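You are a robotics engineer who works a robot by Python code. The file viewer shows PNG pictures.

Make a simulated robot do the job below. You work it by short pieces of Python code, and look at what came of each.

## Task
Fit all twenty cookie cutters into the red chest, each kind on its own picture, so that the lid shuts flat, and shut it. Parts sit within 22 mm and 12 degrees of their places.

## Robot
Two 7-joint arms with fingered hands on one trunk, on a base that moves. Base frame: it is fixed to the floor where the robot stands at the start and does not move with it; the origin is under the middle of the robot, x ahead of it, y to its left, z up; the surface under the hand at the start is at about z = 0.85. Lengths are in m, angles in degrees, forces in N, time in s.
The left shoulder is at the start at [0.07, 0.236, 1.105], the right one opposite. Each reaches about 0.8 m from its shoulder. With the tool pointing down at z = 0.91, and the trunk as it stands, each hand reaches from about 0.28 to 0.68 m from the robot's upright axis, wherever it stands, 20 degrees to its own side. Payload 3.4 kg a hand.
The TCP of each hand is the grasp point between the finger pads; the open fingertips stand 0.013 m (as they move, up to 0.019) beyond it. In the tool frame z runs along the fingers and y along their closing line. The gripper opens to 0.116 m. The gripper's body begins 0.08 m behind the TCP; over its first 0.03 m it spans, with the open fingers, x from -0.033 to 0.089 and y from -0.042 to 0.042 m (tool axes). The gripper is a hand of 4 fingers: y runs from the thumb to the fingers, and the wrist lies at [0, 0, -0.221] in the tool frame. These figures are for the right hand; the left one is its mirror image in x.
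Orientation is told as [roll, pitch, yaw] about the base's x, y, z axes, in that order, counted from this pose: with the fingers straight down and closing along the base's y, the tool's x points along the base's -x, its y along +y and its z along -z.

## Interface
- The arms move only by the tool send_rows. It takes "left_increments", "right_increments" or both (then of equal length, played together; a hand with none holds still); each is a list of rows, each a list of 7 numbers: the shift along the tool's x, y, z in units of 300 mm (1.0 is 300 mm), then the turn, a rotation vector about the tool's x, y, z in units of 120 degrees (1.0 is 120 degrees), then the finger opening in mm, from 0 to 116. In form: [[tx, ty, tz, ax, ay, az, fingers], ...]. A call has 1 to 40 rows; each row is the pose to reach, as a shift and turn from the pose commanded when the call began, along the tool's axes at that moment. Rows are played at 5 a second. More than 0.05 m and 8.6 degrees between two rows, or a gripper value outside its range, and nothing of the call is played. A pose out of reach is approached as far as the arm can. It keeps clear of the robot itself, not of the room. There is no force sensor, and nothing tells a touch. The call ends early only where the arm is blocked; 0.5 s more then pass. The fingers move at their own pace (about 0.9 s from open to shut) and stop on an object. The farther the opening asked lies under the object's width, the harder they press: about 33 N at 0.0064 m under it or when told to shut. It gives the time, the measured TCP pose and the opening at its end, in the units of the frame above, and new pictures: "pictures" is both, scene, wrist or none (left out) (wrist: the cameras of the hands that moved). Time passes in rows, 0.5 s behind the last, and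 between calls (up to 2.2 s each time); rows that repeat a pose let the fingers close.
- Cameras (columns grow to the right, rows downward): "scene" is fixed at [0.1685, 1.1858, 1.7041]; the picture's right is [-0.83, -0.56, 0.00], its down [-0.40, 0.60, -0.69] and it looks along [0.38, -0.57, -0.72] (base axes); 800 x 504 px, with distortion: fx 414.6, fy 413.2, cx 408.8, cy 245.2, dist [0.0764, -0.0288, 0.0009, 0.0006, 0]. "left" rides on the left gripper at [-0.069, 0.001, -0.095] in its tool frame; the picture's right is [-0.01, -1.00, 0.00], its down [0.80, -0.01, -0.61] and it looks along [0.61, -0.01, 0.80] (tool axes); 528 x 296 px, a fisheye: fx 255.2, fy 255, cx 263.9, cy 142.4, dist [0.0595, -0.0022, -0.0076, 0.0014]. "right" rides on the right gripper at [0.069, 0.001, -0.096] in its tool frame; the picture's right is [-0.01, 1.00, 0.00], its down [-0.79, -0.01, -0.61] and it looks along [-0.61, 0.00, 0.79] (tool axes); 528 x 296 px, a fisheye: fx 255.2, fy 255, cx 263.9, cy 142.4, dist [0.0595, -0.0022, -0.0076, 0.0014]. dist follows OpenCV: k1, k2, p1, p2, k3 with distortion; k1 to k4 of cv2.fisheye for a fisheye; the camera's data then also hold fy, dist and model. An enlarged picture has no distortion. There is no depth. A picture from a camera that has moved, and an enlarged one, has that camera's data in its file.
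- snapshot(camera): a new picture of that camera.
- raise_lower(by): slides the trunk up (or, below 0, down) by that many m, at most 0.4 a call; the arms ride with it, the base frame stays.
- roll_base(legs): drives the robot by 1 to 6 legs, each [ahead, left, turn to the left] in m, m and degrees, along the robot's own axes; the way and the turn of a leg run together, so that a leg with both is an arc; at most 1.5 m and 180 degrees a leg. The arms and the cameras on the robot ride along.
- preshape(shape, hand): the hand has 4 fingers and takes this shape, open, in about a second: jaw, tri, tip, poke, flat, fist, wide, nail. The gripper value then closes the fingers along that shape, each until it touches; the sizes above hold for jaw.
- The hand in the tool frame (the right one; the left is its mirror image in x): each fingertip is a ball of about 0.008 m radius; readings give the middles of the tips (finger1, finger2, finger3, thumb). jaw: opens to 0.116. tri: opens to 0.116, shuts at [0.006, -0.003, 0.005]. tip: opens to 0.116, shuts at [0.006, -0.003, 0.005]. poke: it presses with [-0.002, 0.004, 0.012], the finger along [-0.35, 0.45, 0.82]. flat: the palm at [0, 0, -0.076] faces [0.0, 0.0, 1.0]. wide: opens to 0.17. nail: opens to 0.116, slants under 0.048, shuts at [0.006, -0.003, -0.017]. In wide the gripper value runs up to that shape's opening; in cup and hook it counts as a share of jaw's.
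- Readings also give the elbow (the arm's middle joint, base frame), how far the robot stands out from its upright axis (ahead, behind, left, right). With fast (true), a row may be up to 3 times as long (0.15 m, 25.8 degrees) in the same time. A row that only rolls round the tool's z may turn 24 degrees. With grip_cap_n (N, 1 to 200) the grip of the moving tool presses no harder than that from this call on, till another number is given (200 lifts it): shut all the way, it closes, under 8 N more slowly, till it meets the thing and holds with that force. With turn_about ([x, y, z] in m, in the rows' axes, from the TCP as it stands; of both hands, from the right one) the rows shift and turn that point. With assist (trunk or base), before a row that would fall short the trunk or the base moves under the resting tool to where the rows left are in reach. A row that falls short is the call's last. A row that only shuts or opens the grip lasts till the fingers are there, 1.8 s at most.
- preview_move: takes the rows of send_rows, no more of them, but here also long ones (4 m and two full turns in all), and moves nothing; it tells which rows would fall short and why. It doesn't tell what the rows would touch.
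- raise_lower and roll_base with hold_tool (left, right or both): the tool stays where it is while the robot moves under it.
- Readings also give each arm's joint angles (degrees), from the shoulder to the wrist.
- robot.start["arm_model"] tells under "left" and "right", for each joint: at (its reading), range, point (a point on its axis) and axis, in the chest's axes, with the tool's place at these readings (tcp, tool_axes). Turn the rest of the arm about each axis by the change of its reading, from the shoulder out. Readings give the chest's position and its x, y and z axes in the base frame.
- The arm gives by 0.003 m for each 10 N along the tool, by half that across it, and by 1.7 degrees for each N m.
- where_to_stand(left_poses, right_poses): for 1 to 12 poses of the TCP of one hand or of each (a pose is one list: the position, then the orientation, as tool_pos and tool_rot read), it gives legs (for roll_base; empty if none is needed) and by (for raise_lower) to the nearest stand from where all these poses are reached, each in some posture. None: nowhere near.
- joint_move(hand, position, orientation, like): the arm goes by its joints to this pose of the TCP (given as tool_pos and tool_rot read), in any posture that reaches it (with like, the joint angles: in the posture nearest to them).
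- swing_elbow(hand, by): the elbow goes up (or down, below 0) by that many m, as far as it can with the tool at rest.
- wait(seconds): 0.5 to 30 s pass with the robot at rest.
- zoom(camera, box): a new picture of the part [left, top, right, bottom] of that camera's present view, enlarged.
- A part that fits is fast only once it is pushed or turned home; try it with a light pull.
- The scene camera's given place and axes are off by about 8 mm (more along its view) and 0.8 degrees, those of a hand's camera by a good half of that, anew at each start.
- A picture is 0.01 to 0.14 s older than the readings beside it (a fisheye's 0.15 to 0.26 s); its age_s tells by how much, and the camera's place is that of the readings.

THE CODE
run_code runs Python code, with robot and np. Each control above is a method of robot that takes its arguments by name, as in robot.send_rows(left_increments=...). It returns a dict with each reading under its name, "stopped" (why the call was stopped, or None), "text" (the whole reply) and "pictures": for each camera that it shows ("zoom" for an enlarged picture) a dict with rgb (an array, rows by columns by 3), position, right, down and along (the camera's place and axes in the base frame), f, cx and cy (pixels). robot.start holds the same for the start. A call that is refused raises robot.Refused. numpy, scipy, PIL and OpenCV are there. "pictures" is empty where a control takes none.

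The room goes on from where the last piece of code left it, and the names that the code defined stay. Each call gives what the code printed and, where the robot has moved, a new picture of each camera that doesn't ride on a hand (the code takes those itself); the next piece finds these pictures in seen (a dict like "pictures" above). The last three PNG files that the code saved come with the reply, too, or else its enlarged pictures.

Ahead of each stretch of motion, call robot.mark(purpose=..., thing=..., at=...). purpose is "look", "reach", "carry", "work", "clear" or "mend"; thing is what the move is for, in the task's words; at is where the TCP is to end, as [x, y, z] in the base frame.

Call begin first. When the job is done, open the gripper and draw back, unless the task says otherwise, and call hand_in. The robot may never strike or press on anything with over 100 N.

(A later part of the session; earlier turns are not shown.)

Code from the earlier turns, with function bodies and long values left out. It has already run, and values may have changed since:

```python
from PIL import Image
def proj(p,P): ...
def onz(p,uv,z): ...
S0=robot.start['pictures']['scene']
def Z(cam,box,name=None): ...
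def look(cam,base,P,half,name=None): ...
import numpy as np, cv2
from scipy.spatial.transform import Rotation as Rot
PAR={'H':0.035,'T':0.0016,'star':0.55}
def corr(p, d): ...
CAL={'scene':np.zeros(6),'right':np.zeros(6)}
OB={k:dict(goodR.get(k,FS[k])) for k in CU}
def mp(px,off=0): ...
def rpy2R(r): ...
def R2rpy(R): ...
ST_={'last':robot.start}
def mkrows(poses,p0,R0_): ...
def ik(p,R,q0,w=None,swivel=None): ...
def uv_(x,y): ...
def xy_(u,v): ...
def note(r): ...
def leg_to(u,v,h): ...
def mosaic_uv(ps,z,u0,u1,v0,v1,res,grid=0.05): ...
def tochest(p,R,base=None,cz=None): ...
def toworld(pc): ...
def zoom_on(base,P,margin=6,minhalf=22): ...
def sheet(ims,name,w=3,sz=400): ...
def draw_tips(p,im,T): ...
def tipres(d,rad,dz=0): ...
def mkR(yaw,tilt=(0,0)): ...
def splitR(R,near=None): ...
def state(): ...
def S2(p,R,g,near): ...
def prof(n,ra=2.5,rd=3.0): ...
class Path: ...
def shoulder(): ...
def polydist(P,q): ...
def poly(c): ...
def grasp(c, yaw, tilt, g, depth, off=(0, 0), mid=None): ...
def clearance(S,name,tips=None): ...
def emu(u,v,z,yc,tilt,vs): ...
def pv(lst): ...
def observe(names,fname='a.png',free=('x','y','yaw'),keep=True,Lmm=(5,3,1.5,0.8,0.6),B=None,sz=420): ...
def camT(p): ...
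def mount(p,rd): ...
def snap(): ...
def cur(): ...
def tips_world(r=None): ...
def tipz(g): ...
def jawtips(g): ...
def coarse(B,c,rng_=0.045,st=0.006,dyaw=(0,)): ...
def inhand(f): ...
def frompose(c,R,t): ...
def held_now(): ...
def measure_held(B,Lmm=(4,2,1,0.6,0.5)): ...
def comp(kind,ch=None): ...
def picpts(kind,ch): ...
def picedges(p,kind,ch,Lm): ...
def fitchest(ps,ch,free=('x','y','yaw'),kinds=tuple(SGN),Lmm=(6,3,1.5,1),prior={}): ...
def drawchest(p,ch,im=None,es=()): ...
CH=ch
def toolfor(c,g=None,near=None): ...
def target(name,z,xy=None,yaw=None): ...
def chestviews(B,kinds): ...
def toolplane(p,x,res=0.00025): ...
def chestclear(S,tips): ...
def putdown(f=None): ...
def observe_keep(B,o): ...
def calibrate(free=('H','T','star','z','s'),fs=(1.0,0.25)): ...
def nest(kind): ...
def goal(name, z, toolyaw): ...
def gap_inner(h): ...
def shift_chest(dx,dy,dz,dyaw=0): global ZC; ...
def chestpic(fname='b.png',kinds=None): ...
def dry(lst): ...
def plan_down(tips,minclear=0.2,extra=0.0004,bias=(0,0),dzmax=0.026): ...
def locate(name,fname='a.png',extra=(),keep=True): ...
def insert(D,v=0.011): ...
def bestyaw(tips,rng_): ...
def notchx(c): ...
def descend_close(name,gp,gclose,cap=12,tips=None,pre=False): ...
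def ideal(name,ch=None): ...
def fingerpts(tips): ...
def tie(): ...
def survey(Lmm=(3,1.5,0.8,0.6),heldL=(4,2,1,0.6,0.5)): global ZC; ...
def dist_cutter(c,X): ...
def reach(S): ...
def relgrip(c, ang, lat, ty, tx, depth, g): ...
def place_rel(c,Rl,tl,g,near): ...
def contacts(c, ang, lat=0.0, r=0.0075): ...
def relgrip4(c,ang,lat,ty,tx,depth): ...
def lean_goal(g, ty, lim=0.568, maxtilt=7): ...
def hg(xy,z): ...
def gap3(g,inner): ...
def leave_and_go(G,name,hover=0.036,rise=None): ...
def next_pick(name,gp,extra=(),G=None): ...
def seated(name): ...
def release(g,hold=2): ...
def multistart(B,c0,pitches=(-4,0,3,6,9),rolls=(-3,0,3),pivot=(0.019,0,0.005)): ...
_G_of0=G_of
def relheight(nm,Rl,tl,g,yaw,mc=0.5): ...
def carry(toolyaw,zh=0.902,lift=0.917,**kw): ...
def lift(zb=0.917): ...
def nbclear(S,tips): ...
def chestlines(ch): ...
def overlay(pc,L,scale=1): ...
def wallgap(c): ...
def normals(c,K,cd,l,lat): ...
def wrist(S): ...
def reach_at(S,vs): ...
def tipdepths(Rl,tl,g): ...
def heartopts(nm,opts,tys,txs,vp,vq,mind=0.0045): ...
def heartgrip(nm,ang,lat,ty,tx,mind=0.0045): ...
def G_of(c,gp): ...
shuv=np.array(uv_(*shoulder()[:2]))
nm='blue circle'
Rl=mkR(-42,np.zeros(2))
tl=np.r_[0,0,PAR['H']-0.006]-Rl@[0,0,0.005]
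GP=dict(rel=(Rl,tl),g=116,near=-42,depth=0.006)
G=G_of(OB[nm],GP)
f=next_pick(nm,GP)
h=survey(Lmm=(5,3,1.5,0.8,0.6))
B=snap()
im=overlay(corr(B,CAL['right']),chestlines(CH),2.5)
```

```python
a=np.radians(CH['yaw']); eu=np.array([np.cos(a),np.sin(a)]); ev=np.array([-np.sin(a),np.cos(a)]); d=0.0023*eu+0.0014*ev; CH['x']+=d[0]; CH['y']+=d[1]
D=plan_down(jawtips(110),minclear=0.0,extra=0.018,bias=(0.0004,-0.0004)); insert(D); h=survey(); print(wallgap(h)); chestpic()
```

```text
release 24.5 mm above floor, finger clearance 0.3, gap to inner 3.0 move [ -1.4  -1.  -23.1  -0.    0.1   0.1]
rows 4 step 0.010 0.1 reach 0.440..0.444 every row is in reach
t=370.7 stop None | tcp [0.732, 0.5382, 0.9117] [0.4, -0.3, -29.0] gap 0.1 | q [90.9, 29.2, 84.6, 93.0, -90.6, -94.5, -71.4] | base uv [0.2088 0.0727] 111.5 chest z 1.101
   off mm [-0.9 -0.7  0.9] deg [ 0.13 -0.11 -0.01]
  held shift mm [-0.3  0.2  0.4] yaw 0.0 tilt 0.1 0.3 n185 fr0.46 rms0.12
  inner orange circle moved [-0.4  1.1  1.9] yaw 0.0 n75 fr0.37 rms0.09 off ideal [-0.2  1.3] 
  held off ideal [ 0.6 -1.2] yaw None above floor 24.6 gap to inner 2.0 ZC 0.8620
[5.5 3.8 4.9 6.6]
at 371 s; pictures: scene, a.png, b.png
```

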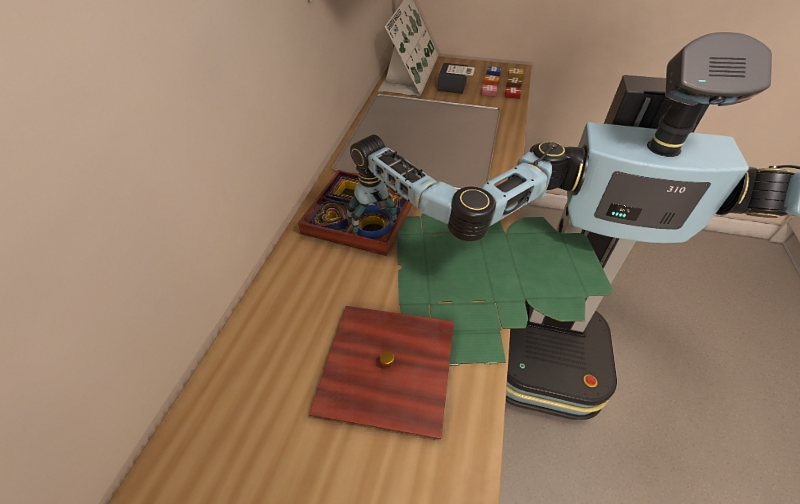

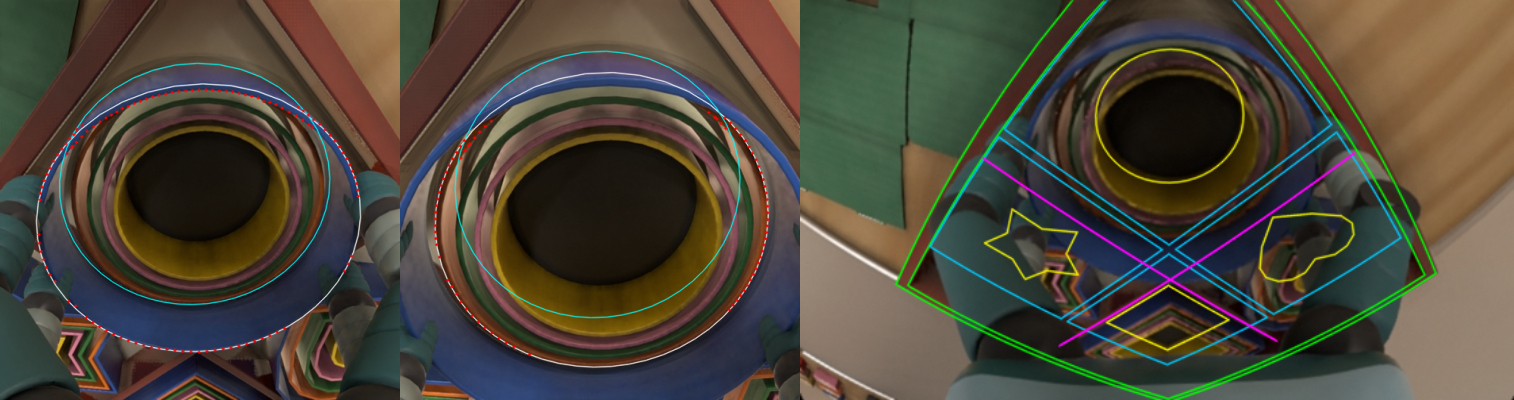

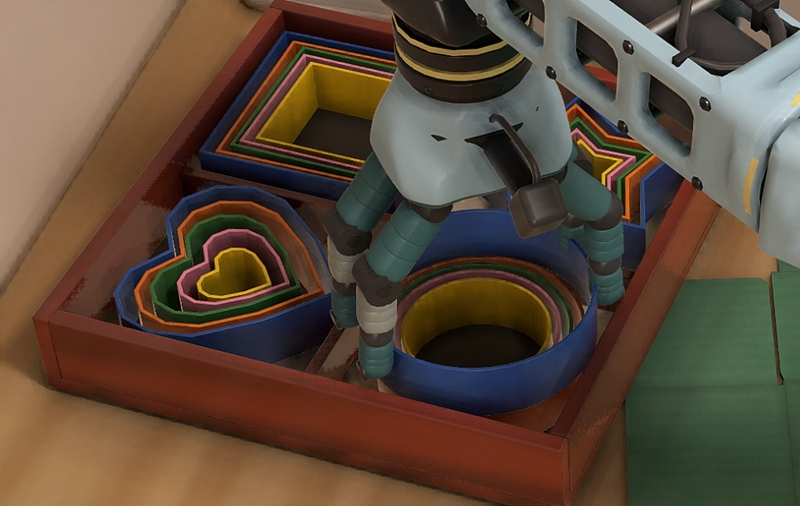

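```python
ok=release(114,hold=3); print(ok); chestpic()
```

```text
rows 4 step 0.000 0.0 reach 0.440..0.440 every row is in reach
t=372.3 stop None | tcp [0.732, 0.5383, 0.9119] [0.4, -0.3, -29.0] gap 0.1133 | q [90.9, 29.2, 84.6, 93.0, -90.6, -94.5, -71.4] | base uv [0.2088 0.0727] 111.5 chest z 1.101
   off mm [-0.8 -0.5 -0.5] deg [0.12 0.02 0.1 ]
   blue circle z 0.1 fr0.52 finger gaps [12.5 13.7 12.  12.8] chest 0.6
   off ideal [ 0.9 -1.4] tips y [64.9 65.1 65.6 64.4]
True
at 372 s; pictures: scene, c.png, b.png
```

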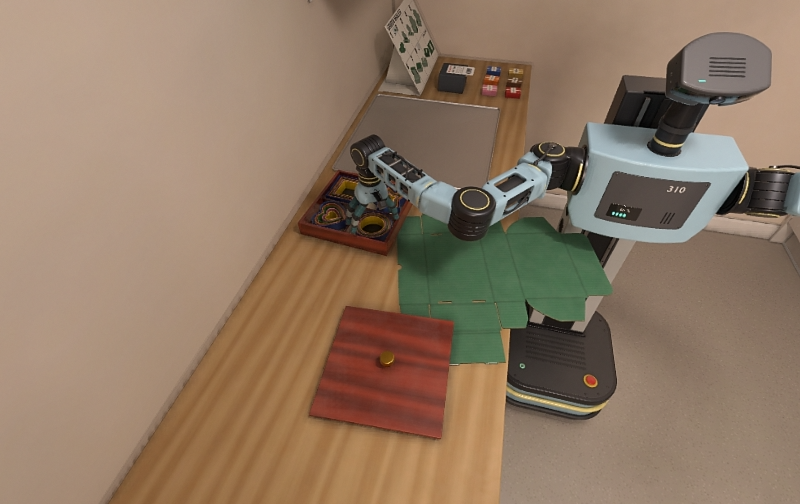

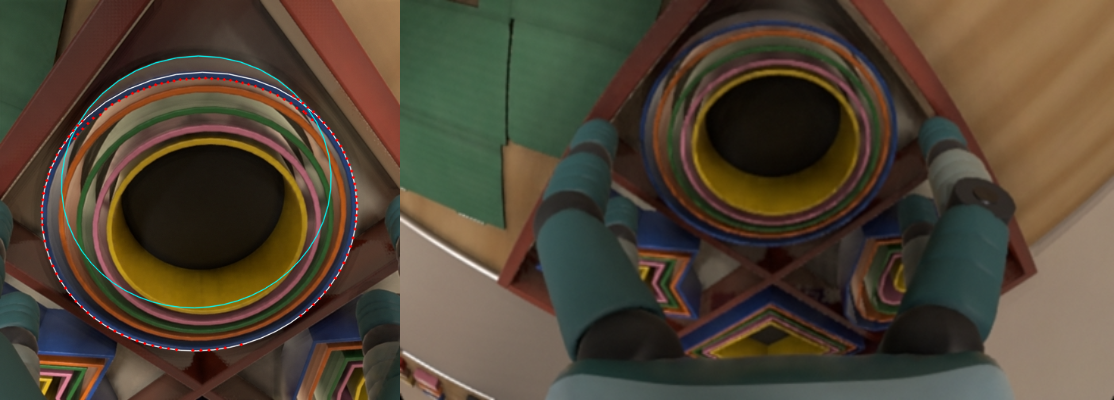

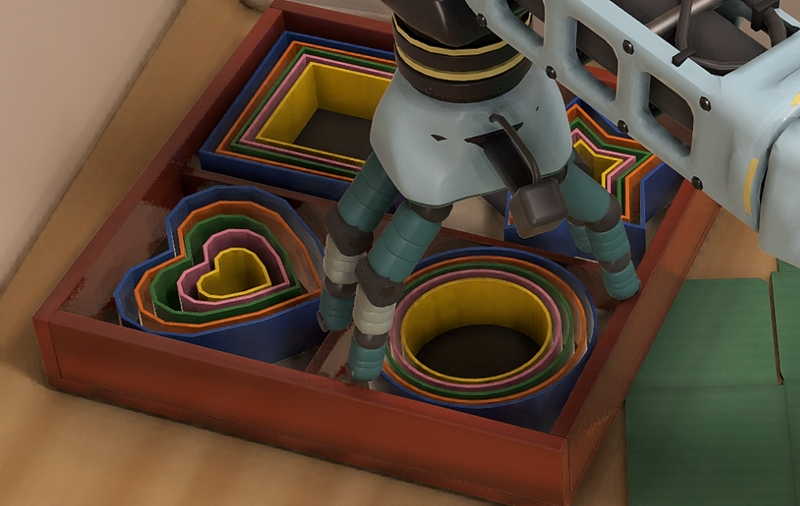

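```python
Zl=Z('scene',[270,295,510,446],'a.png'); Zk=Z('scene',[357,338,417,376],'b.png'); Ze=Z('scene',[400,395,480,445],'c.png')
print(state(),shoulder())
```

```text
[  0.7327   0.5389   0.9126 -29.1181   0.1886  -0.5569 114.    ] [0.3658 0.2941 1.1007]
at 372 s; pictures: a.png, b.png, c.png
```

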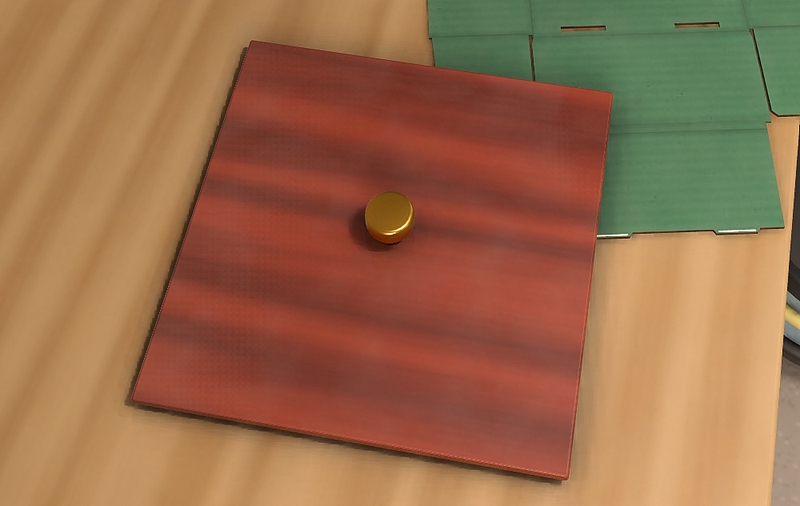

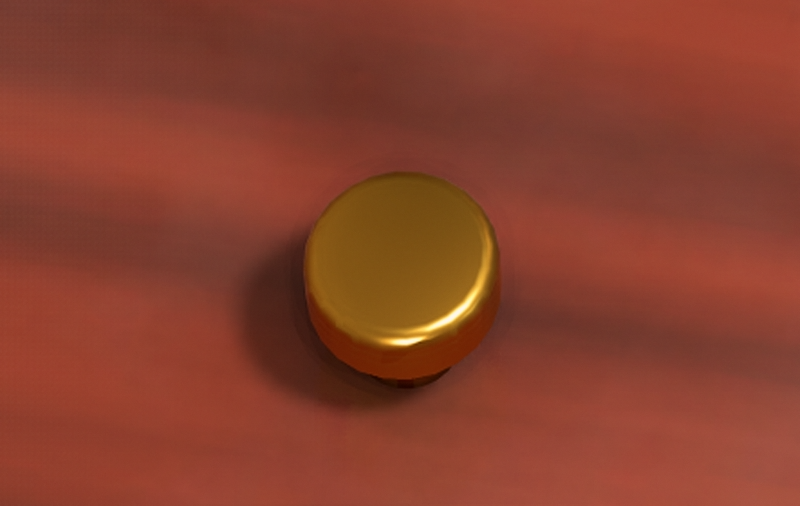

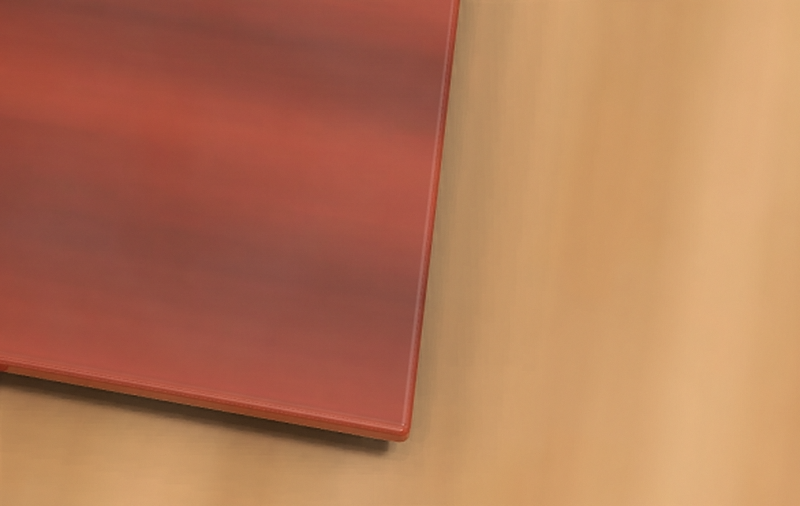

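```python
from scipy.optimize import least_squares
Zlc=corr(Zl,CAL['scene']); Zkc=corr(Zk,CAL['scene'])
cs=np.array([(250,41),(612.5,93.5),(567,476),(133,400)],float)
for z in (0.855,0.860,0.865):
    X=onz(Zlc,cs,z); print(z,X.mean(0).round(4),[round(np.linalg.norm(X[i]-X[(i+1)%4]),4) for i in range(4)],[round(np.degrees(np.arctan2(*(X[i]-X[(i+1)%4])[1::-1]))%90,2) for i in range(4)])
C=onz(Zlc,cs,0.862).mean(0)
def circ(c,r,z,n=60): t=np.linspace(0,2*np.pi,n); return np.c_[c[0]+r*np.cos(t),c[1]+r*np.sin(t),np.full(n,z)]
for dz in (0,0.01,0.015,0.02,0.025,0.03,0.035): print(dz,proj(Zkc,np.array([C+[0,0,dz]])).round(1))
u=proj(Zkc,circ(C,0.014,0.89)); print(u.min(0),u.max(0))
```

```text
0.855 [0.4502 0.8491 0.855 ] [0.2703, 0.2702, 0.2671, 0.2701] [25.17, 24.65, 25.16, 25.34]
0.86 [0.4485 0.8511 0.86  ] [0.2688, 0.2686, 0.2655, 0.2685] [25.17, 24.65, 25.16, 25.34]
0.865 [0.4468 0.8531 0.865 ] [0.2672, 0.267, 0.264, 0.267] [25.17, 24.65, 25.16, 25.34]
0 [[409.5 342.4]]
0.01 [[407.8 313.1]]
0.015 [[406.9 298.2]]
0.02 [[406.1 283.3]]
0.025 [[405.2 268.2]]
0.03 [[404.3 253. ]]
0.035 [[403.4 237.6]]
[318.3443 181.4611] [490.7952 338.2665]
at 372 s; pictures: none, as the robot has not moved
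```

```python
LID=dict(x=0.4468,y=0.8531,z=0.865,yaw=25.1,rx=0,ry=0,s=0.133)
im=overlay(Zkc,[(circ([LID['x'],LID['y']],r,LID['z']+z,120),col) for r,z,col in[(0.0085,0,(0,255,255)),(0.016,0.0175,(0,255,0)),(0.016,0.028,(255,255,255))]]); Image.fromarray(im).save('c.png')
Gk=np.array([LID['x'],LID['y'],LID['z']+0.022,-20,0,0,46.]); Hv=Gk.copy(); Hv[2]=0.935
print(reach(Gk),reach(Hv))
robot.mark(purpose='reach',thing='lid knob',at=Gk[:3].tolist())
P=Path().z(0.945,v=0.02,rd=1.5); Hi=Hv.copy(); Hi[2]=0.945; P.to(Hi,lap=1).z(Hv[2],lap=3,n=3).hold(1); P.go()
chestpic(); B=snap(); Image.fromarray(cv2.resize(B['rgb'],(1320,740),interpolation=cv2.INTER_CUBIC)).save('a.png')
```

```text
0.5648762941168181 0.567531915979313
rows 15 step 0.039 0.8 reach 0.440..0.568 every row is in reach
t=375.7 stop None | tcp [0.4451, 0.8518, 0.936] [-0.1, 0.1, -20.1] gap 0.0454 | q [93.3, 10.2, 80.6, 38.3, -84.9, -97.9, -6.5] | base uv [0.2087 0.0726] 111.5 chest z 1.0993
   off mm [-1.7 -1.3  1. ] deg [-0.1  -0.06  0.13]
at 376 s; pictures: scene, c.png, b.png, a.png
```

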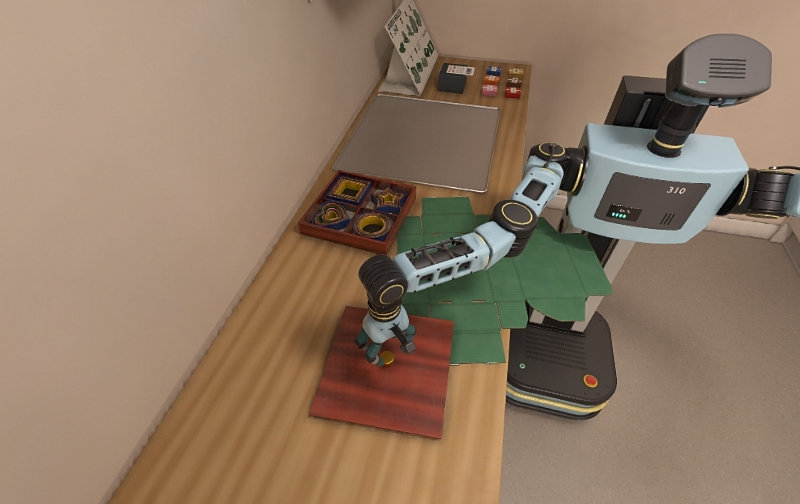

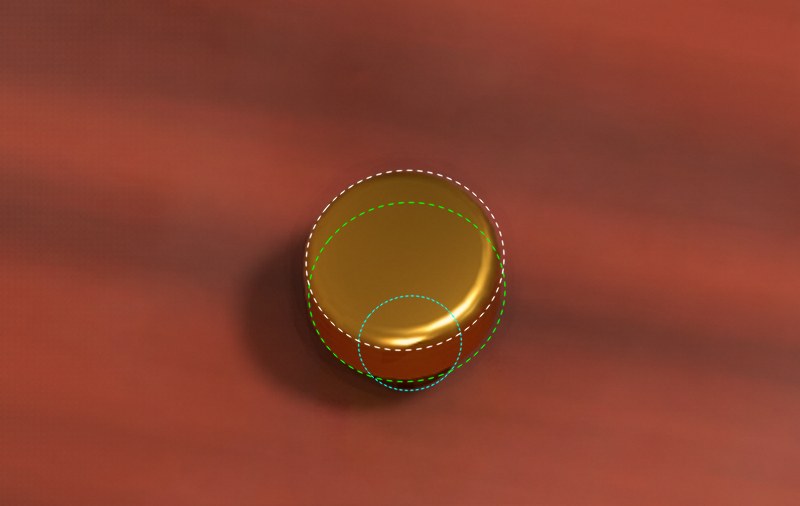

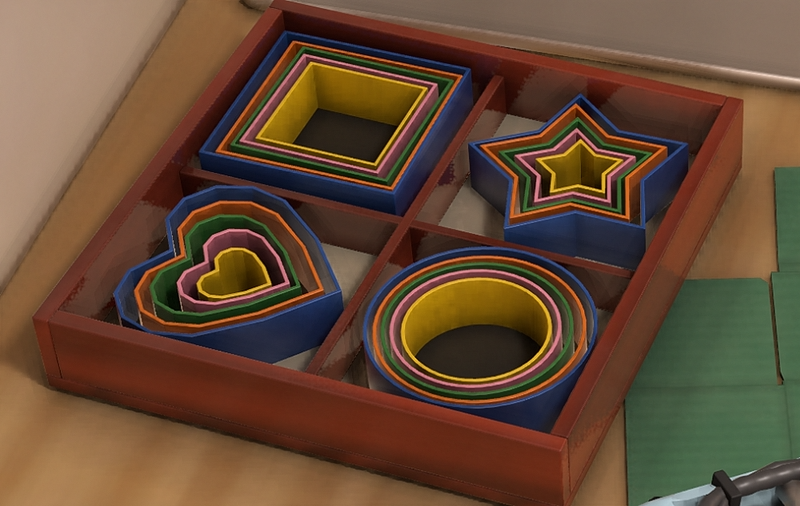

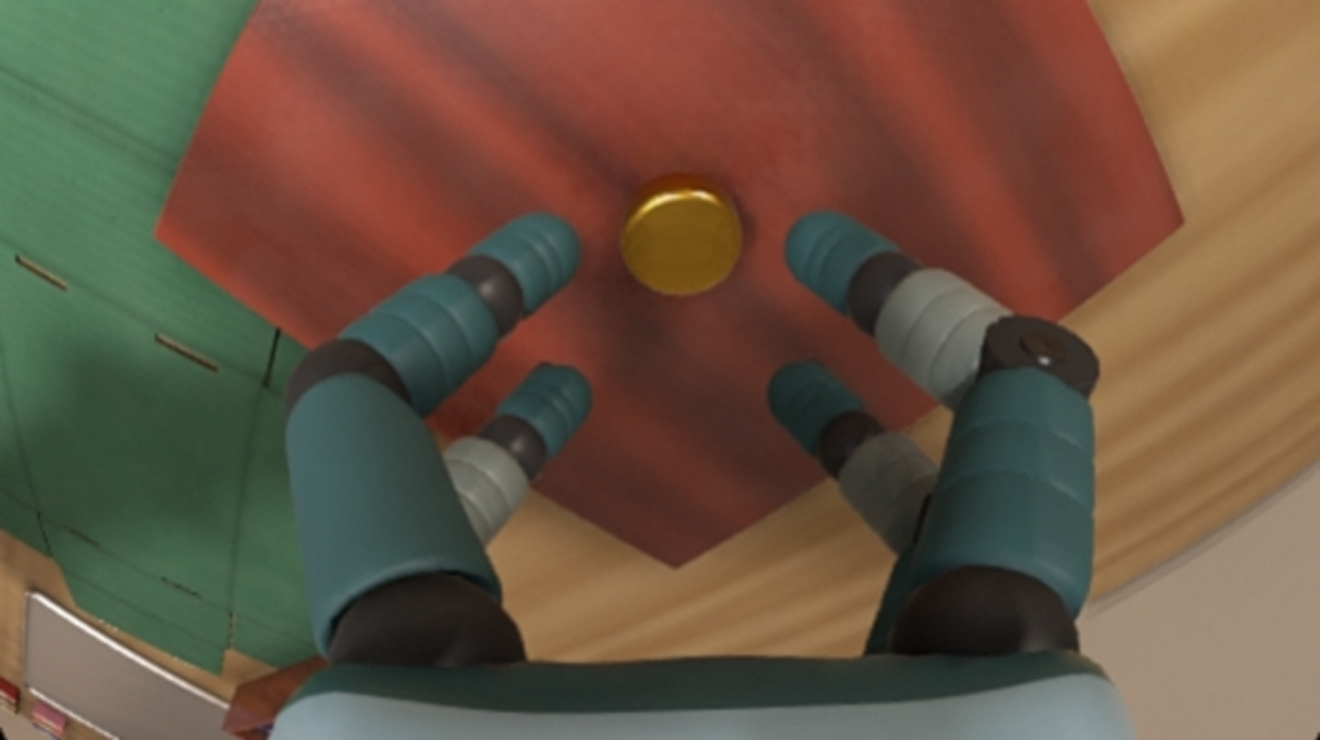

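```python
from scipy.ndimage import map_coordinates, gaussian_filter
def redmap(p):
    if 'redm' not in p:
        a=gaussian_filter(p['rgb'].astype(float),(0.8,0.8,0))+4; p['redm']=np.clip(a[...,1]/a[...,0],0,0.85)   # green over red: low on the red wood
    return p['redm']
def RT(b): return Rot.from_rotvec(np.radians([b.get('rx',0),b.get('ry',0),0])).as_matrix()@Rot.from_euler('z',b['yaw'],degrees=True).as_matrix(),np.array([b['x'],b['y'],b['z']])
def segpts(b,segs,n=50):
    R,t=RT(b); s=np.linspace(0.03,0.97,n)[:,None]; return [(np.array(p)*(1-s)+np.array(q)*s)@R.T+t for p,q in segs(b)]
def silfit(ps,b,segsf,free,Ls=(12,5,2.5),prior={},minc=0.10,n=50):
    # silhouette edges: red inside, not red outside; segsf(b,p) gives segments in the body frame
    b=dict(b); sc={'yaw':1,'rx':1,'ry':1}
    for L in Ls:
        obs=[]
        for p in ps:
            M=redmap(p); H,W=M.shape; cen=proj(p,RT(b)[1][None])[0]
            for j,X in enumerate(segpts(b,lambda b:segsf(b,p),n)):
                u=proj(p,X); tg=np.gradient(u,axis=0); nr=np.c_[tg[:,1],-tg[:,0]]; nr/=np.linalg.norm(nr,axis=1)[:,None]
                if np.mean(np.sum(nr*(u-cen),1))<0: nr=-nr
                ts=np.arange(-L-3,L+3.01,0.25)
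                for i in range(n):
                    q=u[i]+ts[:,None]*nr[i]
                    if not np.all(np.isfinite(q)) or q.min()<1 or q[:,0].max()>W-2 or q[:,1].max()>H-2: continue
                    v=map_coordinates(M,q[:,::-1].T,order=1); g=v[8:]-v[:-8]; g[:8]=0; g[-8:]=0; k=np.argmax(g)+4
                    lo,hi=v[max(0,k-10)],v[min(len(v)-1,k+10)]
                    if hi-lo<minc or lo>0.56: continue
                    w=np.clip(g[max(0,k-4-6):k-4+7],0,None)**2; t0=(w*ts[max(0,k-4-6)+4:][:len(w)]).sum()/w.sum()
                    obs.append((id(p),j,i,u[i]+t0*nr[i],nr[i]))
        def mk(x): return dict(b,**{k:b[k]+x[i]*sc.get(k,1e-3) for i,k in enumerate(free)})
        def res(x):
            c=mk(x); U={id(p):[proj(p,X) for X in segpts(c,lambda b:segsf(b,p),n)] for p in ps}
            return np.r_[[(U[a][j][i]-q)@nn for a,j,i,q,nn in obs],[x[i]*prior.get(k,0.01) for i,k in enumerate(free)]]
        r=least_squares(res,np.zeros(len(free)),loss='cauchy',f_scale=0.5); b=mk(r.x)
    e=r.fun[:len(obs)]; b['n']=int((np.abs(e)<1).sum()); b['rms']=float(np.sqrt(np.mean(e[np.abs(e)<1]**2))); b['obs']=obs; return b
def showfit(p,b,segsf,scale=1,extra=()):
    im=overlay(p,[(X,(0,255,255)) for X in segpts(b,lambda b:segsf(b,p),60)]+list(extra),scale)
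    for a,j,i,q,nn in b.get('obs',[]):
        if a==id(p): cv2.circle(im,tuple(np.int32((q+0.5)*scale-0.5)),1,(255,255,0),-1)
    return im
def fmt(b): return {k:round(float(v),4) for k,v in b.items() if k not in('obs',)}
def boxsil(b,p,hkey='t',verts_=True):
    # silhouette of a square slab: top at z=0, thickness b['t']
    R,t=RT(b); c=R.T@(np.array(p['position'])-t); s=b['s']; K=[(s,s),(-s,s),(-s,-s),(s,-s)]; N=[(0,1),(-1,0),(0,-1),(1,0)]; out=[]; vis=[np.dot(nn,c[:2])>s for nn in N]
    for i in range(4):
        z=-b['t'] if vis[i] else 0; out.append(((*K[i],z),(*K[(i+1)%4],z)))
    return out
LID['t']=0.006
Bc=corr(B,CAL['right'])
lf=silfit([Bc],LID,boxsil,('x','y','z','yaw','rx','ry'),prior={'rx':.2,'ry':.2}); print('hand cam',fmt(lf))
ls=silfit([Zlc],LID,boxsil,('x','y','z','yaw','t'),Ls=(6,3,2)); print('scene',fmt(ls))
Image.fromarray(showfit(Bc,lf,boxsil,2.5,[(circ([lf['x'],lf['y']],0.016,lf['z']+0.028),(255,255,255))])).save('a.png'); Image.fromarray(showfit(Zlc,ls,boxsil,1.6)).save('b.png')
Zc=look('scene',S0,[CH['x'],CH['y'],0.872],(72,46)); Zcc=corr(Zc,CAL['scene']); Image.fromarray(overlay(Zcc,chestlines(CH),1.6)).save('c.png')
```

```text
hand cam {'x': 0.4455, 'y': 0.8508, 'z': 0.8636, 'yaw': 24.8721, 'rx': -0.3566, 'ry': 0.4298, 's': 0.133, 't': 0.006, 'n': 65.0, 'rms': 0.1998}
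scene {'x': 0.4465, 'y': 0.8533, 'z': 0.8679, 'yaw': 24.9508, 'rx': 0.0, 'ry': 0.0, 's': 0.133, 't': 0.0106, 'n': 171.0, 'rms': 0.2415}
at 376 s; pictures: a.png, b.png, c.png
```

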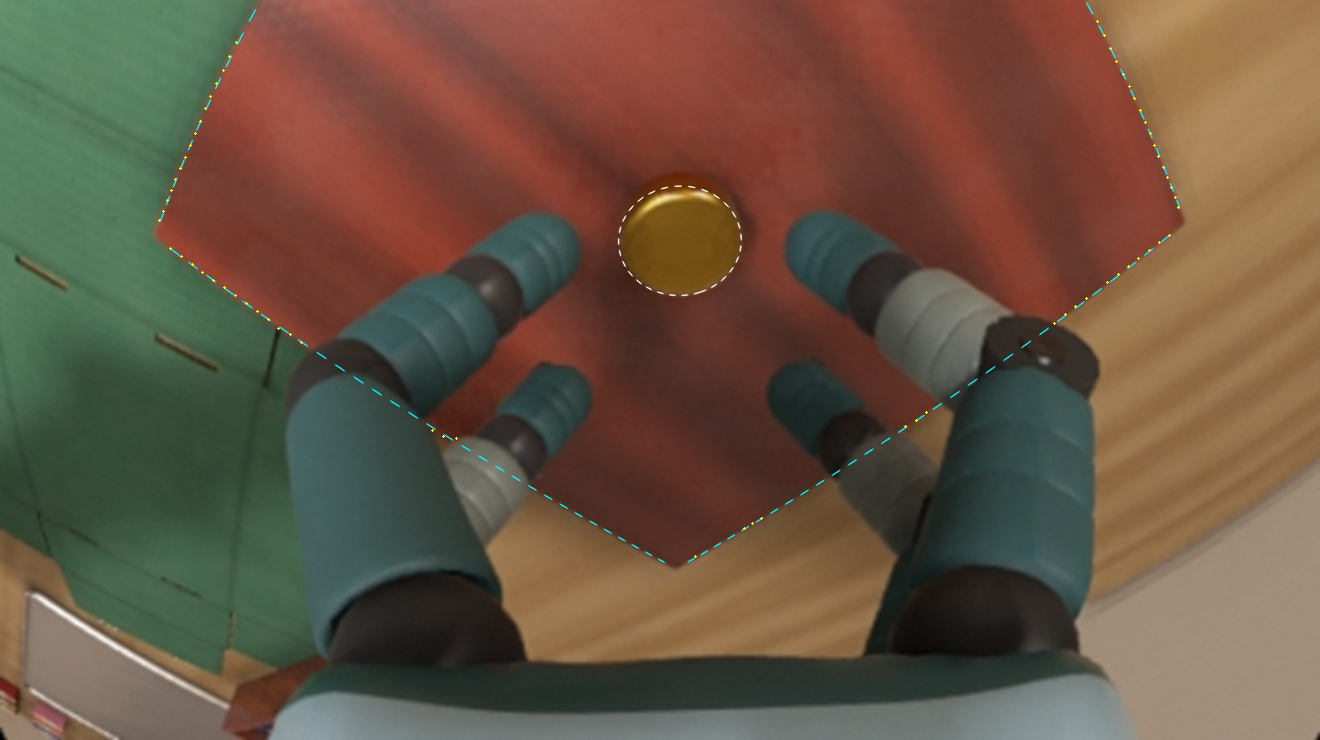

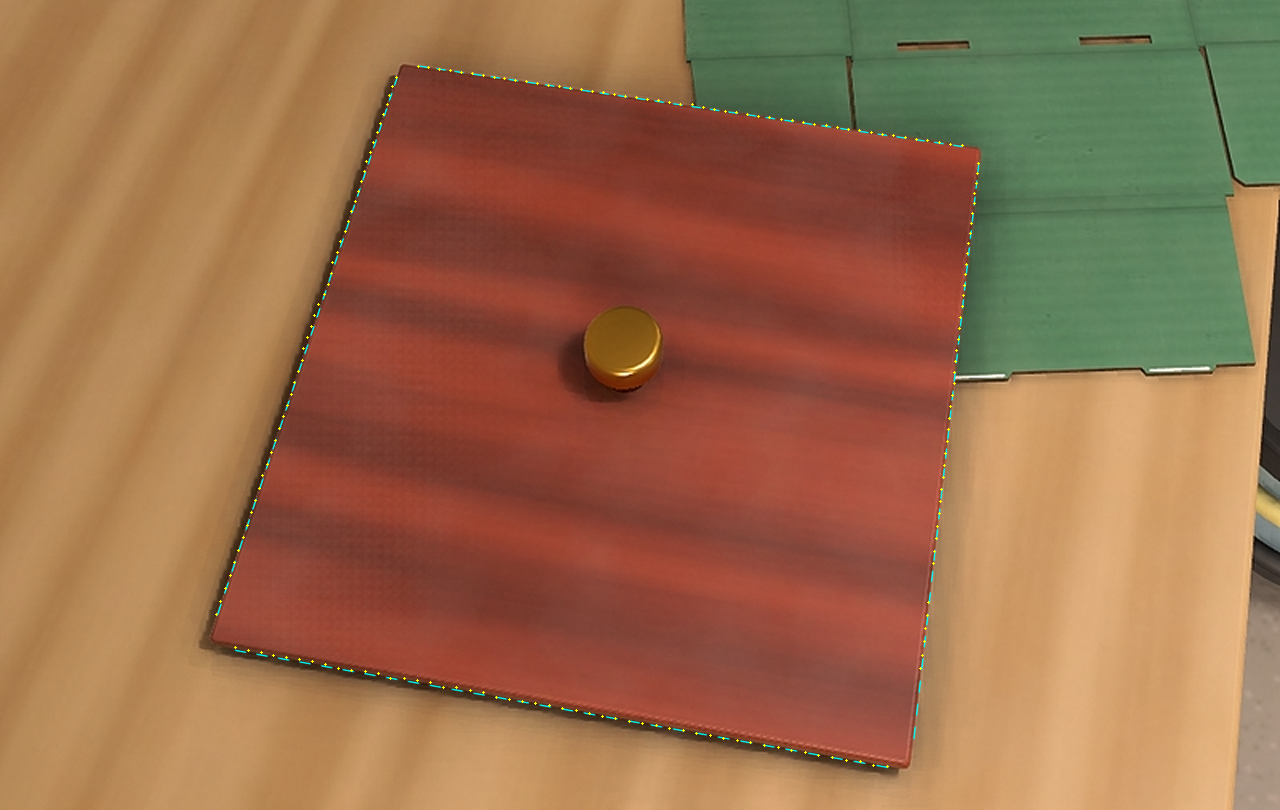

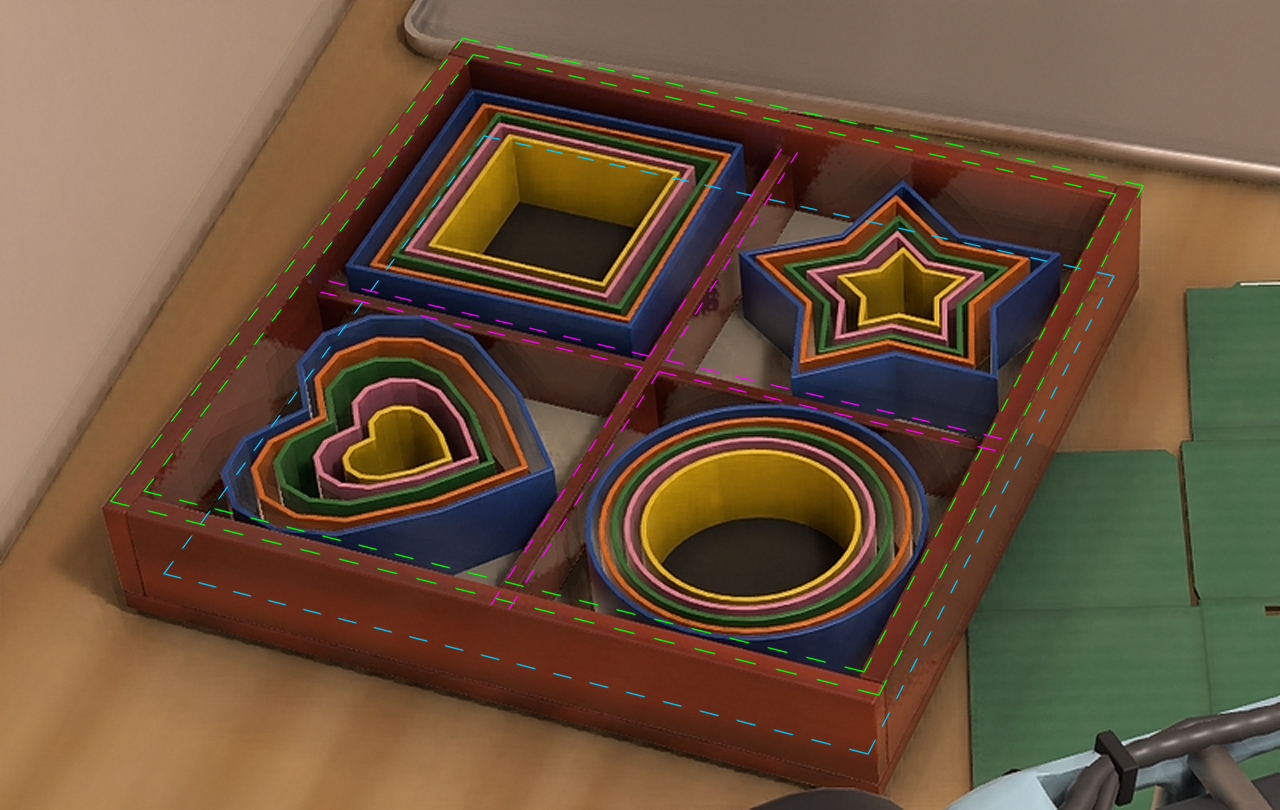

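```python
def boxsil2(b,p):
    out=boxsil(b,p); R,t=RT(b); c=R.T@(np.array(p['position'])-t); s=b['s']; K=[(s,s),(-s,s),(-s,-s),(s,-s)]; N=[(0,1),(-1,0),(0,-1),(1,0)]; vis=[np.dot(nn,c[:2])>s for nn in N]
    for i in range(4):
        if vis[i]!=vis[i-1]: out.append(((*K[i],0),(*K[i],-b['t'])))
    return out
BOX=dict(x=CH['x'],y=CH['y'],z=0.897,yaw=16.0,s=0.134,t=0.046,rx=0,ry=0)
cs=np.array([(455,42),(1141,187),(879,697),(103,508)],float); cs=(cs+0.5)/1.6-0.5
for z in (0.894,0.897,0.900):
    X=onz(Zcc,cs,z); print(z,X.mean(0).round(4),[round(np.linalg.norm(X[i]-X[(i+1)%4]),4) for i in range(4)],[round(np.degrees(np.arctan2(*(X[i]-X[(i+1)%4])[1::-1]))%90,2) for i in range(4)])
bf=silfit([Zcc],BOX,boxsil2,('x','y','yaw','s','t'),Ls=(8,4,2),minc=0.07); print(fmt(bf))
top=lambda b,p:[((b['s']*a,b['s']*c,0),(b['s']*d,b['s']*f,0)) for a,c,d,f in[(1,1,-1,1),(-1,1,-1,-1),(-1,-1,1,-1),(1,-1,1,1)]]
im=showfit(Zcc,bf,boxsil2,1.6,[(X,(0,255,0)) for X in segpts(bf,lambda b:top(b,None),60)]); Image.fromarray(im).save('a.png')
def cornersheet(pc,b,fname,z=0,sz=70,sc=5,lines=(),gain=1.5):
    R,t=RT(b); ims=[]; big=overlay(dict(pc,rgb=np.clip(pc['rgb']*gain,0,255).astype(np.uint8)),lines,sc)
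    big=np.pad(big,((sz*sc,sz*sc),(sz*sc,sz*sc),(0,0)))
    for a,c in[(1,-1),(-1,-1),(1,1),(-1,1)]:
        u=(proj(pc,(R@[a*b['s'],c*b['s'],z]+t)[None])[0]*sc).astype(int)+sz*sc; ims.append(big[u[1]-sz*sc//2:u[1]+sz*sc//2,u[0]-sz*sc*7//10:u[0]+sz*sc*7//10])
    Image.fromarray(np.vstack([np.hstack(ims[:2]),np.hstack(ims[2:])])).save(fname)
ins=dict(bf,s=0.125)
cornersheet(Zcc,bf,'b.png',lines=[(X,(0,255,0)) for b_ in (bf,ins) for X in segpts(b_,lambda b:top(b,None),160)],gain=1.6)
```

```text
0.894 [0.8167 0.4934 0.894 ] [0.2691, 0.2676, 0.269, 0.2684] [16.45, 16.21, 16.62, 16.23]
0.897 [0.8143 0.496  0.897 ] [0.2681, 0.2667, 0.268, 0.2674] [16.45, 16.21, 16.62, 16.23]
0.9 [0.8119 0.4986 0.9   ] [0.2671, 0.2657, 0.267, 0.2665] [16.45, 16.21, 16.62, 16.23]
{'x': 0.8143, 'y': 0.4967, 'z': 0.897, 'yaw': 16.0282, 's': 0.134, 't': 0.0455, 'rx': 0.0, 'ry': 0.0, 'n': 260.0, 'rms': 0.2352}
at 376 s; pictures: a.png, b.png
```

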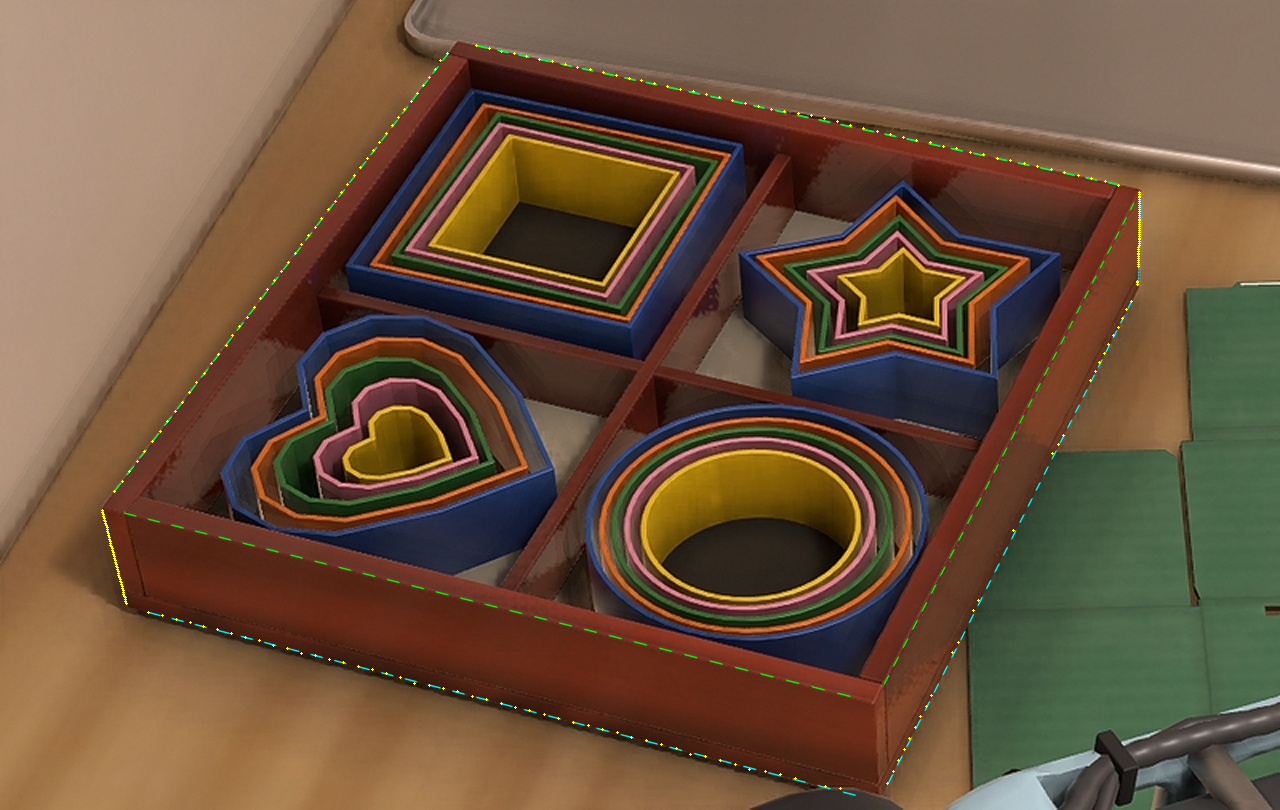

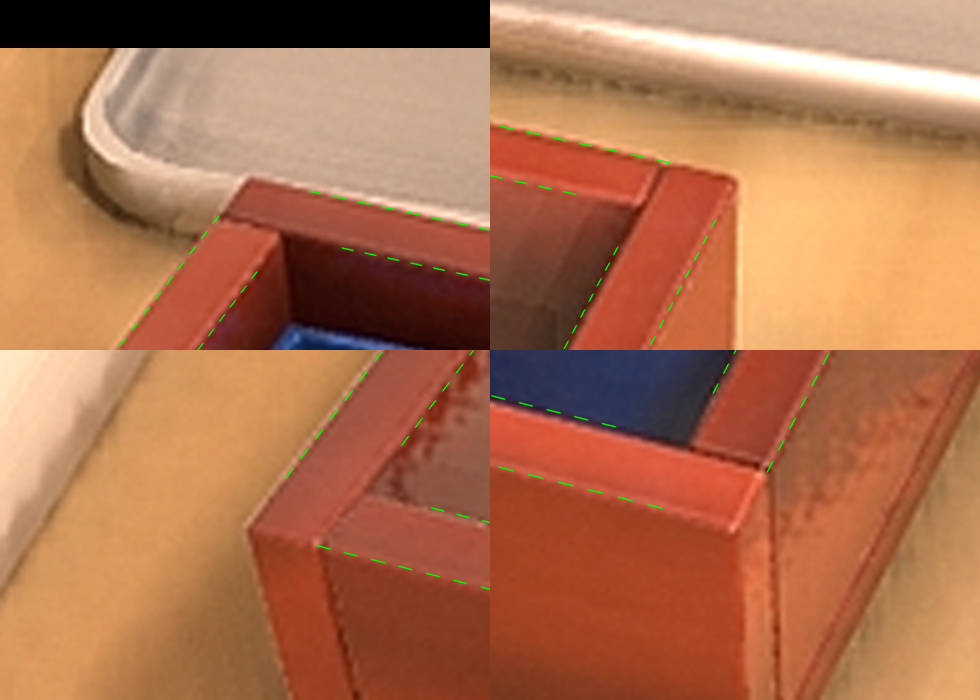

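```python
BOX={k:v for k,v in bf.items() if k!='obs'}
lf=silfit([Bc],dict(lf,s=0.134),boxsil,('x','y','z','yaw','rx','ry'),Ls=(4,2),prior={'rx':.2,'ry':.2}); print(fmt(lf))
S=state(); Gk=np.array([lf['x'],lf['y'],lf['z']+0.0215,S[3],0,0,34.]); print(Gk,S)
Path().to(Gk,v=0.012).grip(0).hold(2).go(grip_cap_n=25)
print(ST_['last']['right_fingertips'])
B=snap(); Bc=corr(B,CAL['right']); l2=silfit([Bc],lf,boxsil,('x','y','z','yaw','rx','ry'),Ls=(6,3,2),prior={'rx':.2,'ry':.2}); print(fmt(l2))
Image.fromarray(showfit(Bc,l2,boxsil,2.5,[(circ([l2['x'],l2['y']],0.016,l2['z']+0.028),(255,255,255))])).save('a.png')
Z('right',[200,70,340,210],'b.png'); Z('scene',[347,325,427,385],'c.png')
```

```text
{'x': 0.4461, 'y': 0.8506, 'z': 0.8623, 'yaw': 24.8665, 'rx': -0.3681, 'ry': 0.4283, 's': 0.134, 't': 0.006, 'n': 65.0, 'rms': 0.1857}
[  0.4461   0.8506   0.8838 -20.2132   0.       0.      34.    ] [  0.4451   0.8516   0.9352 -20.2132  -0.0764   0.103   46.    ]
rows 10 step 0.011 0.0 reach 0.563..0.567 every row is in reach
t=379.9 stop None | tcp [0.4457, 0.8522, 0.8844] [0.0, 0.4, -20.0] gap 0.006 | q [88.7, 8.7, 84.5, 41.4, -84.4, -92.6, -8.1] | base uv [0.2087 0.0726] 111.5 chest z 1.0996
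   off mm [-0.4  1.6  0.6] deg [0.21 0.14 0.38]
[[0.0191, 0.006, 0.0015], [-0.019, 0.0048, 0.0015], [-0.019, -0.0049, 0.002], [0.0199, -0.0039, 0.0008]]
{'x': 0.447, 'y': 0.8496, 'z': 0.8709, 'yaw': 23.8861, 'rx': -2.1726, 'ry': -1.0989, 's': 0.134, 't': 0.006, 'n': 73.0, 'rms': 0.1323}
at 380 s; pictures: scene, a.png, b.png, c.png
```

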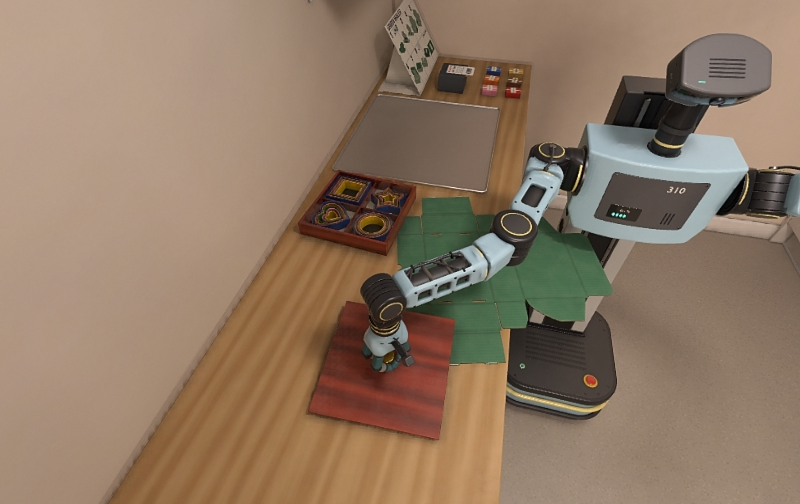

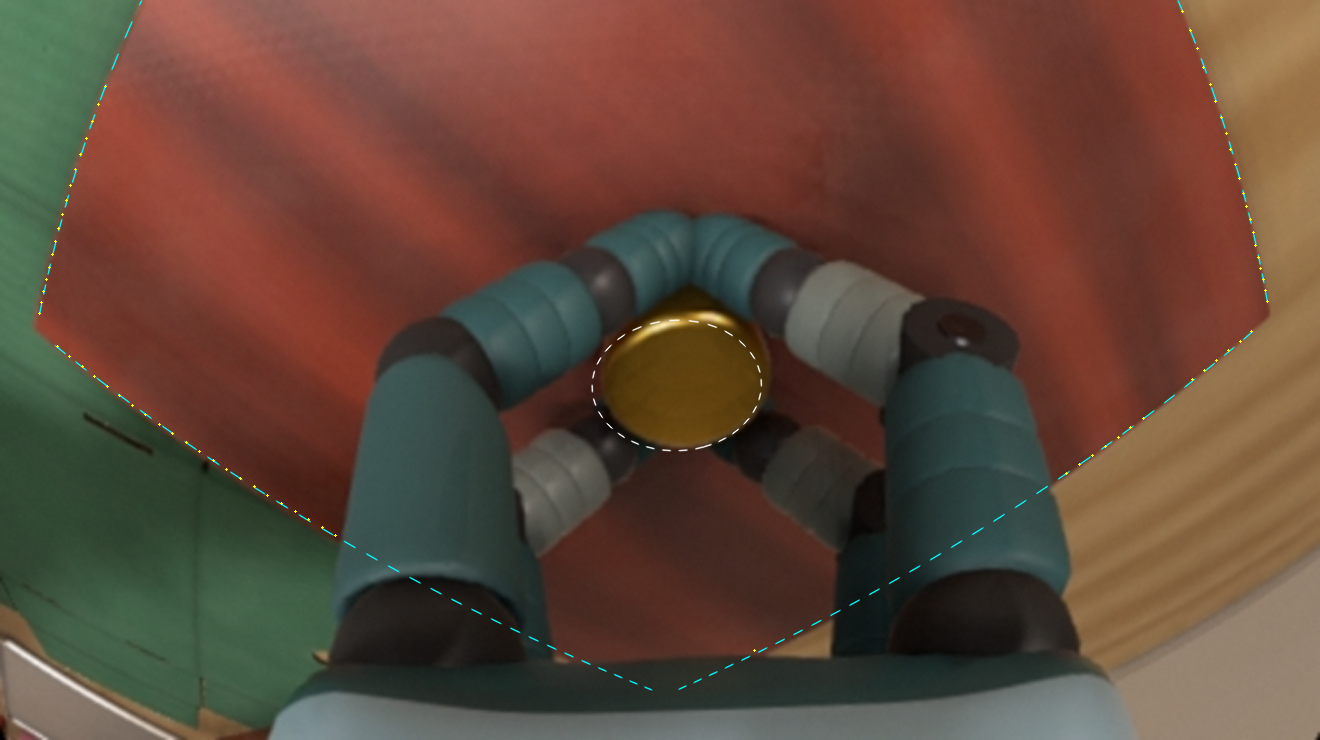

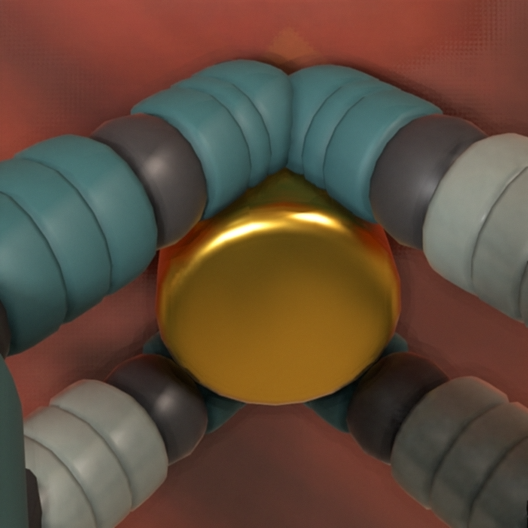

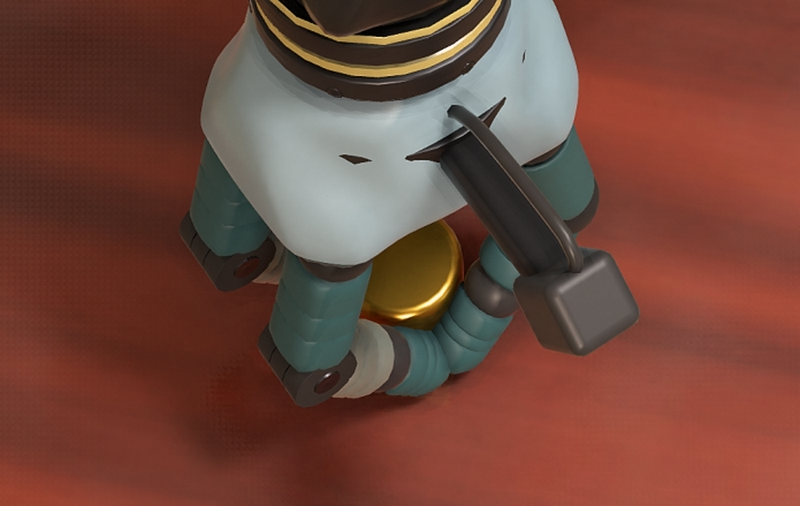

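```python
def lid_inhand(l):
    pt,R=cur(); Rl_,t=RT(l); return R.T@Rl_,R.T@(t-pt)
def lid_from(Rw,t,l):
    z=Rw[:,2]; ax=np.cross([0,0,1],z); s=np.linalg.norm(ax); rv=ax/(s+1e-12)*np.arcsin(s); R0=Rot.from_rotvec(-rv).as_matrix()@Rw
    return dict({k:v for k,v in l.items() if k!='obs'},x=t[0],y=t[1],z=t[2],yaw=np.degrees(np.arctan2(R0[1,0],R0[0,0])),rx=np.degrees(rv[0]),ry=np.degrees(rv[1]))
LH={}
def lid_now(): pt,R=cur(); return lid_from(R@LH['R'],pt+R@LH['t'],LH['l'])
def lid_measure(fname='a.png',Ls=(14,6,3,2)):
    B=snap(); Bc=corr(B,CAL['right']); l0=lid_now(); l=silfit([Bc],l0,boxsil,('x','y','z','yaw','rx','ry'),Ls=Ls,prior={'rx':.1,'ry':.1},n=70)
    LH['R'],LH['t']=lid_inhand(l); print('  lid',fmt(l),'in hand',(LH['t']*1e3).round(1))
    Rw,t=RT(l); Image.fromarray(showfit(Bc,l,boxsil,2.5,[(circ([0,0],0.0157,0.028)@Rw.T+t,(255,255,255))])).save(fname); return l,Bc
LH['R'],LH['t']=lid_inhand(l2); LH['l']={k:v for k,v in l2.items() if k!='obs'}; print(LH['t'])
robot.mark(purpose='carry',thing='lid of the red chest',at=[float(BOX['x']),float(BOX['y']),0.918])
S=state(); A=S.copy(); A[2]+=0.072; A[:2]+=[0.002,-0.006]
Path().to(A,v=0.014,ra=2,rd=2).hold(1).go()
l,Bc=lid_measure(); print(ST_['last']['right_fingertips']); Z('scene',[280,275,490,445],'b.png')
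```

```text
[-0.0029 -0.0026  0.0146]
rows 9 step 0.012 0.0 reach 0.561..0.563 every row is in reach
t=382.7 stop None | tcp [0.4468, 0.8441, 0.9575] [0.0, 0.3, -20.0] gap 0.0054 | q [95.1, 8.3, 79.6, 42.5, -86.0, -100.1, -9.0] | base uv [0.2088 0.0727] 111.5 chest z 1.0996
   off mm [-0.5 -2.9  0. ] deg [0.06 0.03 0.04]
  lid {'x': 0.4496, 'y': 0.8411, 'z': 0.9429, 'yaw': 22.4343, 'rx': -2.7378, 'ry': -3.0001, 's': 0.134, 't': 0.006, 'n': 99.0, 'rms': 0.1295} in hand [-3.1 -2.2 14.4]
[[0.0191, 0.006, 0.0015], [-0.019, 0.0048, 0.0015], [-0.019, -0.0049, 0.002], [0.0198, -0.0039, 0.0015]]
at 383 s; pictures: scene, a.png, b.png
```

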